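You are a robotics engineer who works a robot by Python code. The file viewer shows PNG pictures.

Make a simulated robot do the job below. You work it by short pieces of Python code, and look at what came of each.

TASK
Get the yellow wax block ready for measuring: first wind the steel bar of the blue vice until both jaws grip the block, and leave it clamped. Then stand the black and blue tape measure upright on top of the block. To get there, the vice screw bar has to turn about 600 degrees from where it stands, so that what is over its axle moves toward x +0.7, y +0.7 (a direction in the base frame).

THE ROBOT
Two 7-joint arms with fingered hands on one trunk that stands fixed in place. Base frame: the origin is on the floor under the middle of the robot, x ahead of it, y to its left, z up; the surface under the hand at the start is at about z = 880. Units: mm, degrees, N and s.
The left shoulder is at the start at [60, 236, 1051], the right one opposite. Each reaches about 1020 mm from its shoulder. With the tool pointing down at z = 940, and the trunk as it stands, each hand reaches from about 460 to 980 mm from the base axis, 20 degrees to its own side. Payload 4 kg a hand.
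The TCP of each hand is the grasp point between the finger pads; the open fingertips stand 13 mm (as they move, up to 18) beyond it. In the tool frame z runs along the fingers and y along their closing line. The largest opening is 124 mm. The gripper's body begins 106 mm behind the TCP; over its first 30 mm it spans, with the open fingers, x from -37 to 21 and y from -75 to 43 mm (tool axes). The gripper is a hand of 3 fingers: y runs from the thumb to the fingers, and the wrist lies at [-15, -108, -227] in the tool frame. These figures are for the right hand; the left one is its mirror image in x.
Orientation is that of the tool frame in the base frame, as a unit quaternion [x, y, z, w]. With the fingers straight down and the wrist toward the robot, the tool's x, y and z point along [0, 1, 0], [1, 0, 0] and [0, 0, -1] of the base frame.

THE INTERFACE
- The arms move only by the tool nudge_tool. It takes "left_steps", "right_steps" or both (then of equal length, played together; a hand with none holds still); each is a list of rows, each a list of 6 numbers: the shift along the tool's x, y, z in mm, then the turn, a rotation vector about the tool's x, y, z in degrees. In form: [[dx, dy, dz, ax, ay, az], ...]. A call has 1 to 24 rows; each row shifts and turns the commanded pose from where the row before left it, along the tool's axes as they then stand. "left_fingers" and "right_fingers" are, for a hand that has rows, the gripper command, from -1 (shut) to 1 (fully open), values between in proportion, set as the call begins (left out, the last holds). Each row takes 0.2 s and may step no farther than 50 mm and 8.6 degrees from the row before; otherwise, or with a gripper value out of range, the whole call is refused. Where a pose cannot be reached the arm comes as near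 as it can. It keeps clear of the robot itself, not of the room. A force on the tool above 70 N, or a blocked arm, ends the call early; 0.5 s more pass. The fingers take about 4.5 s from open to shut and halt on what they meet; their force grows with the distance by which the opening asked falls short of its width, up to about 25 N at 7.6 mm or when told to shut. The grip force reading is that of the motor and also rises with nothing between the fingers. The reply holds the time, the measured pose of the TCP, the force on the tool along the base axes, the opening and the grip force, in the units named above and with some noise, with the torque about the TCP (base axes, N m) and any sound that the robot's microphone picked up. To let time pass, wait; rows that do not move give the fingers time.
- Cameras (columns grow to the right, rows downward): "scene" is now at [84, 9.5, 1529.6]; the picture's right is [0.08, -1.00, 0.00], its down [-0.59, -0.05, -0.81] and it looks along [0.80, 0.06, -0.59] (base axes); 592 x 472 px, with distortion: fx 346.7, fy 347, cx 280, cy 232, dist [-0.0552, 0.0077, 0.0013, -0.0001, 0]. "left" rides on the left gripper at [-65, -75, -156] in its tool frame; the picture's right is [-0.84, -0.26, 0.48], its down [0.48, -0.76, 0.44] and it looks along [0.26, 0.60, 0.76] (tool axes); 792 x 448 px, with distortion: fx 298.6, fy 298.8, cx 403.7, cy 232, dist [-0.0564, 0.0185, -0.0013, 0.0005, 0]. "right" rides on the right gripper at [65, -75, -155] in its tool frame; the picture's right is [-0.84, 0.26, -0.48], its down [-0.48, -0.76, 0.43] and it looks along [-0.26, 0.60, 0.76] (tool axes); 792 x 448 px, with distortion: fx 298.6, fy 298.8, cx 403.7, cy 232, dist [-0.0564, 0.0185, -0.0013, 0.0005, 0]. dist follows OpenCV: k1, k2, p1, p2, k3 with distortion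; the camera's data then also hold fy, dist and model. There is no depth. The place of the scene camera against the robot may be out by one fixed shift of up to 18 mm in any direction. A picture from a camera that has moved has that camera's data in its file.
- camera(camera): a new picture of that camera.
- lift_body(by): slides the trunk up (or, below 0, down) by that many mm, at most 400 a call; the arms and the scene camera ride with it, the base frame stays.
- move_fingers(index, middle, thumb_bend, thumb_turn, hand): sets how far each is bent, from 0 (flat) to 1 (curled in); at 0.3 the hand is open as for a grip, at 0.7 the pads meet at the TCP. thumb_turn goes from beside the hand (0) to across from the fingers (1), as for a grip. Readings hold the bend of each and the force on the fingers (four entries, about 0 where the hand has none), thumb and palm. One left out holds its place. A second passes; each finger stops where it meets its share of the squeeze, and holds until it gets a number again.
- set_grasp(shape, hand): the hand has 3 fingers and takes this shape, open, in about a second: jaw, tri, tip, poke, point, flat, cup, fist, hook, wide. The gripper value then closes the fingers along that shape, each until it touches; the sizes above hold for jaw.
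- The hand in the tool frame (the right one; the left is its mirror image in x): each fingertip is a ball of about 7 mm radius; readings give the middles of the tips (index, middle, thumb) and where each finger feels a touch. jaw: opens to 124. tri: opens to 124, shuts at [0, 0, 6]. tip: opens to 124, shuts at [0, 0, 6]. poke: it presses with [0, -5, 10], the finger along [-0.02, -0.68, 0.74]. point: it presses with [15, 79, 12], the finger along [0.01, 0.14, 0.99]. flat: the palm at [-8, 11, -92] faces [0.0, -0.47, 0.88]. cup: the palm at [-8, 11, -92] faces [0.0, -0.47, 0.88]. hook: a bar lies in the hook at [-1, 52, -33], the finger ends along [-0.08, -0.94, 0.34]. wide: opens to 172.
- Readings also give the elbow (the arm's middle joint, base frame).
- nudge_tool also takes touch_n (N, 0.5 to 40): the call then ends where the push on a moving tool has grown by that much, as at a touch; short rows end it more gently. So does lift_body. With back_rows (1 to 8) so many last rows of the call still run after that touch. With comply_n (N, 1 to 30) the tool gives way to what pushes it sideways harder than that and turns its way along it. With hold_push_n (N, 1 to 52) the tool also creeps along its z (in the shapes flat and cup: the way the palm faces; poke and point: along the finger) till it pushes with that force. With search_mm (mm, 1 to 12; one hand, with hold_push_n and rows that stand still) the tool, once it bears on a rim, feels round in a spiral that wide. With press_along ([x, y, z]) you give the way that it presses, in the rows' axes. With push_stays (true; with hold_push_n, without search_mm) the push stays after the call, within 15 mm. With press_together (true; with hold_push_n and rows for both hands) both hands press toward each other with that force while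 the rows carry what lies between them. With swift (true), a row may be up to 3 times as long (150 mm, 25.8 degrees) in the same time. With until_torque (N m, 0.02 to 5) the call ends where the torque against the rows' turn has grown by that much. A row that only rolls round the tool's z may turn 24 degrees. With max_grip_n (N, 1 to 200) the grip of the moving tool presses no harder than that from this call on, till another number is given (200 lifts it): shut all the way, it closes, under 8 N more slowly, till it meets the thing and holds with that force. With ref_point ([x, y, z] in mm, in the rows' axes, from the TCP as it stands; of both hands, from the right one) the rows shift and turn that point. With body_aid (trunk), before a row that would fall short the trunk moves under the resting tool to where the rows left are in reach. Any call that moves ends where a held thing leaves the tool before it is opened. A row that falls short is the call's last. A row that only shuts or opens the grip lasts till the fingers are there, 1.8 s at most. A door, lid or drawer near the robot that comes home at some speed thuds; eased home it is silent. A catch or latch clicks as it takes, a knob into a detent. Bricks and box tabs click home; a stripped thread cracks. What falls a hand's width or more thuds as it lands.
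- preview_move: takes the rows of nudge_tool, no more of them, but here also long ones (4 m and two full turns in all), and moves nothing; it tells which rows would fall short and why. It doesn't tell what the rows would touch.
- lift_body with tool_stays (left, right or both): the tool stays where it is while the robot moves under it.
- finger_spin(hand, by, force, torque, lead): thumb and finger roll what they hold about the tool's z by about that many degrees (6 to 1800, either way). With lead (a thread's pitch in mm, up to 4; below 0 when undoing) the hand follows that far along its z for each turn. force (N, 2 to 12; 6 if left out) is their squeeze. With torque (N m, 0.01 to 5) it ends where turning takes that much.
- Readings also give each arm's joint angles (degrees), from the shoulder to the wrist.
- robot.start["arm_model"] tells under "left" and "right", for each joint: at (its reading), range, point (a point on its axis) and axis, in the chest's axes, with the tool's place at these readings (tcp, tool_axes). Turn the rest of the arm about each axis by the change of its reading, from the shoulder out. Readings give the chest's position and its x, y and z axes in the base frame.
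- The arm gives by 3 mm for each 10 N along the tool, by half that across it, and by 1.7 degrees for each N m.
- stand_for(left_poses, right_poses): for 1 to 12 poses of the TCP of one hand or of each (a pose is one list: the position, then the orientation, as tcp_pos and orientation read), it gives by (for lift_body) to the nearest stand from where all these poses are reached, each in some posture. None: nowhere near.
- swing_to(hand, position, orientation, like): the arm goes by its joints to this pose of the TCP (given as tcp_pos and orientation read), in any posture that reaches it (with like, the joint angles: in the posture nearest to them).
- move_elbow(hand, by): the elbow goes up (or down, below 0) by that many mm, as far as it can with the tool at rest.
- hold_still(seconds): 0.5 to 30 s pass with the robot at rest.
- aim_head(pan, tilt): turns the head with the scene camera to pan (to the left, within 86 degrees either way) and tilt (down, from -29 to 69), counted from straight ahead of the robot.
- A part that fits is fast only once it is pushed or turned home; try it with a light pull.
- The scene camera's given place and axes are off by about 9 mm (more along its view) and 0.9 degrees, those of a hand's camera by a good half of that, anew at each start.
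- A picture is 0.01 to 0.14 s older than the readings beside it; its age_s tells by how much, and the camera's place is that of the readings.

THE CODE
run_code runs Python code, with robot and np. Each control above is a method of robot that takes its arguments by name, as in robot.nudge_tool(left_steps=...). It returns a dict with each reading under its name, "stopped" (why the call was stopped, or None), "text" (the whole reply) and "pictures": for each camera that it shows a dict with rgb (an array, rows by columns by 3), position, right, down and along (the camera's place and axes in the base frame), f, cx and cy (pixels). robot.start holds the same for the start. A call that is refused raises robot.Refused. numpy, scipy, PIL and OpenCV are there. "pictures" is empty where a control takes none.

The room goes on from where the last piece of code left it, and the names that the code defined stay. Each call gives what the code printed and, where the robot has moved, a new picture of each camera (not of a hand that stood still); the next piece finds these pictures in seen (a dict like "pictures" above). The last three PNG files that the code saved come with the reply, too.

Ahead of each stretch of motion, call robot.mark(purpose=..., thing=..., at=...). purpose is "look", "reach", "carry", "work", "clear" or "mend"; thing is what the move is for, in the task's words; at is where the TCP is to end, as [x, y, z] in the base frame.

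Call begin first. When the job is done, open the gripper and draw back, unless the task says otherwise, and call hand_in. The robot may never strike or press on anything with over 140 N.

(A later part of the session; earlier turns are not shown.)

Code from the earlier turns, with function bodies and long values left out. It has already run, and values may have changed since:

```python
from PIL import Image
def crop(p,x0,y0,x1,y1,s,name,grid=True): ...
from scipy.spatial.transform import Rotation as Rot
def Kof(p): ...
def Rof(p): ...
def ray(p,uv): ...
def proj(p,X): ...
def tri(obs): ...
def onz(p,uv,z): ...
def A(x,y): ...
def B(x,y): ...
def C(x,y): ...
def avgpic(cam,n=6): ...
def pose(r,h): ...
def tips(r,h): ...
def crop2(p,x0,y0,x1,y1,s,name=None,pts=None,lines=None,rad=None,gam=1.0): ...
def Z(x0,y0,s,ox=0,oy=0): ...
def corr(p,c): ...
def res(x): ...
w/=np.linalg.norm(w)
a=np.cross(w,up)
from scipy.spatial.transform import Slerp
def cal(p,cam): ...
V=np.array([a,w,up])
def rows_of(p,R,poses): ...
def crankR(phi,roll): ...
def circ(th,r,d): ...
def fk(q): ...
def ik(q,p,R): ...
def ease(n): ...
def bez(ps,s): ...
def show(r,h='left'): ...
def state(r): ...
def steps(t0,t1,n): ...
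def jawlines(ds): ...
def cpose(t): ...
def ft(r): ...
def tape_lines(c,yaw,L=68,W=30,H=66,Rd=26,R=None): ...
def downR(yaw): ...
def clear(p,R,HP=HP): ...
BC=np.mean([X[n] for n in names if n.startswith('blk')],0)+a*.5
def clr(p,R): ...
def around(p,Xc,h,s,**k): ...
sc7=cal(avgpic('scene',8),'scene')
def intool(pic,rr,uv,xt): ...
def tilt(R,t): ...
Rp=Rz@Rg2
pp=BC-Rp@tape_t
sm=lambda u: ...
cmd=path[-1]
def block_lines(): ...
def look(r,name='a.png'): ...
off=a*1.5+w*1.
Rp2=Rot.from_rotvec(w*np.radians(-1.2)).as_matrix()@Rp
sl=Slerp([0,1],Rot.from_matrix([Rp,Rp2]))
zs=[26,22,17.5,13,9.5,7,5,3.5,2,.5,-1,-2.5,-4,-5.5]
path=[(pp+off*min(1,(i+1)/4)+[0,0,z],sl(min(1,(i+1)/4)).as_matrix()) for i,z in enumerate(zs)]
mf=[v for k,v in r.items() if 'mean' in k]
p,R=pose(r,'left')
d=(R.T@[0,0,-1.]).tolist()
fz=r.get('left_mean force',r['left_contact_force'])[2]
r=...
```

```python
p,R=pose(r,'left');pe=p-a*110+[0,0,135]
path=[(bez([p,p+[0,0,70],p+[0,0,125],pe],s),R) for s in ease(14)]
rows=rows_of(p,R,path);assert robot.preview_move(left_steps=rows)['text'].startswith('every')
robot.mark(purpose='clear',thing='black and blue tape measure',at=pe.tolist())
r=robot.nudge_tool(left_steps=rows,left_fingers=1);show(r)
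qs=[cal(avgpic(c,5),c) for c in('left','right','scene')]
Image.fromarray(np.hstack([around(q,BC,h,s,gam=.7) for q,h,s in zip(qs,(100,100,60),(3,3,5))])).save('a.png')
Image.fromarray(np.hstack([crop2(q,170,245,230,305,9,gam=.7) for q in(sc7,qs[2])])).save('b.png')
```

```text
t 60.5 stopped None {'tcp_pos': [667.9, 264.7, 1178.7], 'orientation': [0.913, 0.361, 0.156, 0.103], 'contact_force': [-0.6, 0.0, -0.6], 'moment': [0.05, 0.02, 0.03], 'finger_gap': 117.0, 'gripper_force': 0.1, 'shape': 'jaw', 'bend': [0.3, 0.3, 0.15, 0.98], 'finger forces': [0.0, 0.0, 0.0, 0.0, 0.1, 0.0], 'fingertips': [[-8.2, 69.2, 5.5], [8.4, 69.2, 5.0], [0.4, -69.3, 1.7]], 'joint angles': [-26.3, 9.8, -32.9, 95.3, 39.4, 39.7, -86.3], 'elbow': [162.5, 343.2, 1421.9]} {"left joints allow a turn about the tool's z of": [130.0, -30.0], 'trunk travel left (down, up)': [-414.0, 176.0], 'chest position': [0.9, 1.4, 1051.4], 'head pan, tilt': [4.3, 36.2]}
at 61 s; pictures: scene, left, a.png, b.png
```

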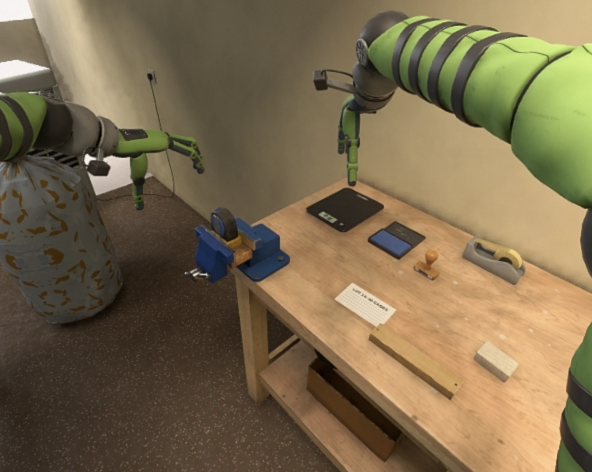

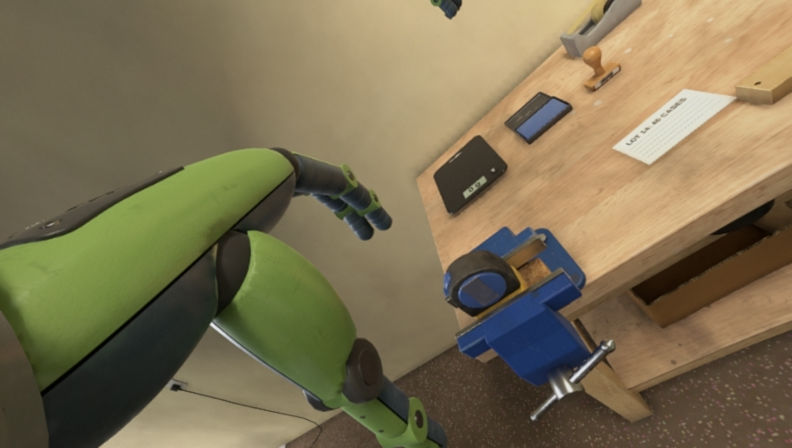

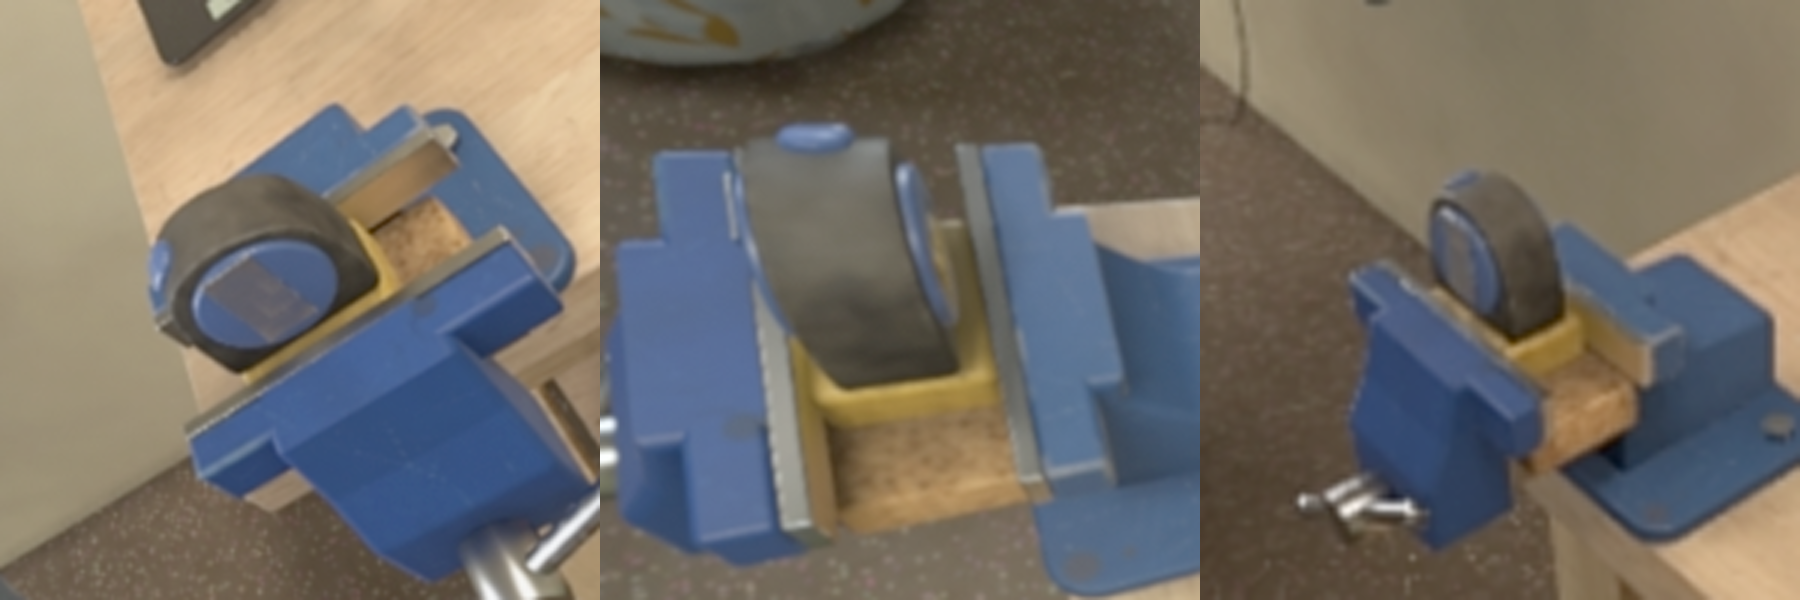

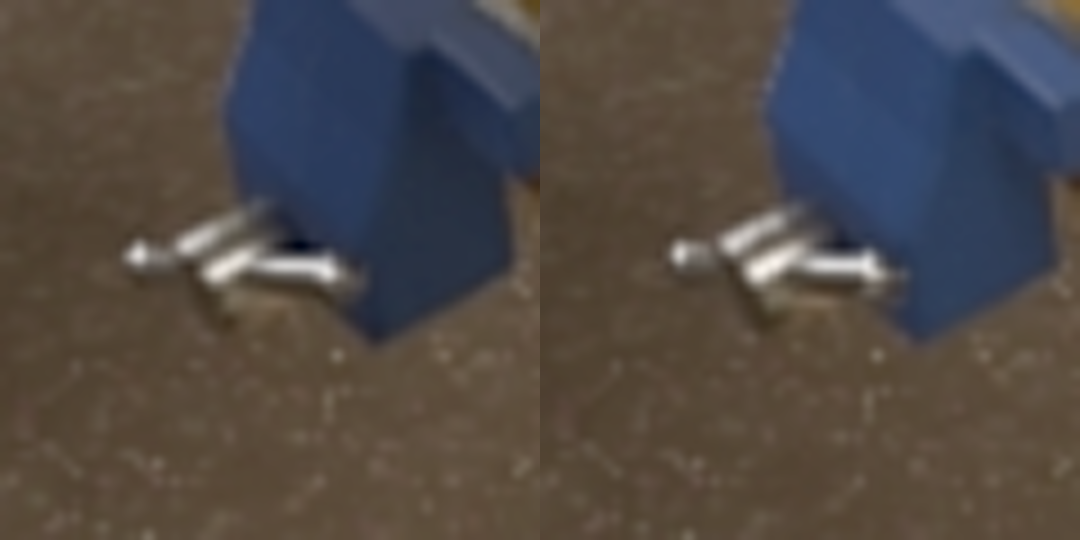

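Request:
hand_in()

```text
Handed in.
```

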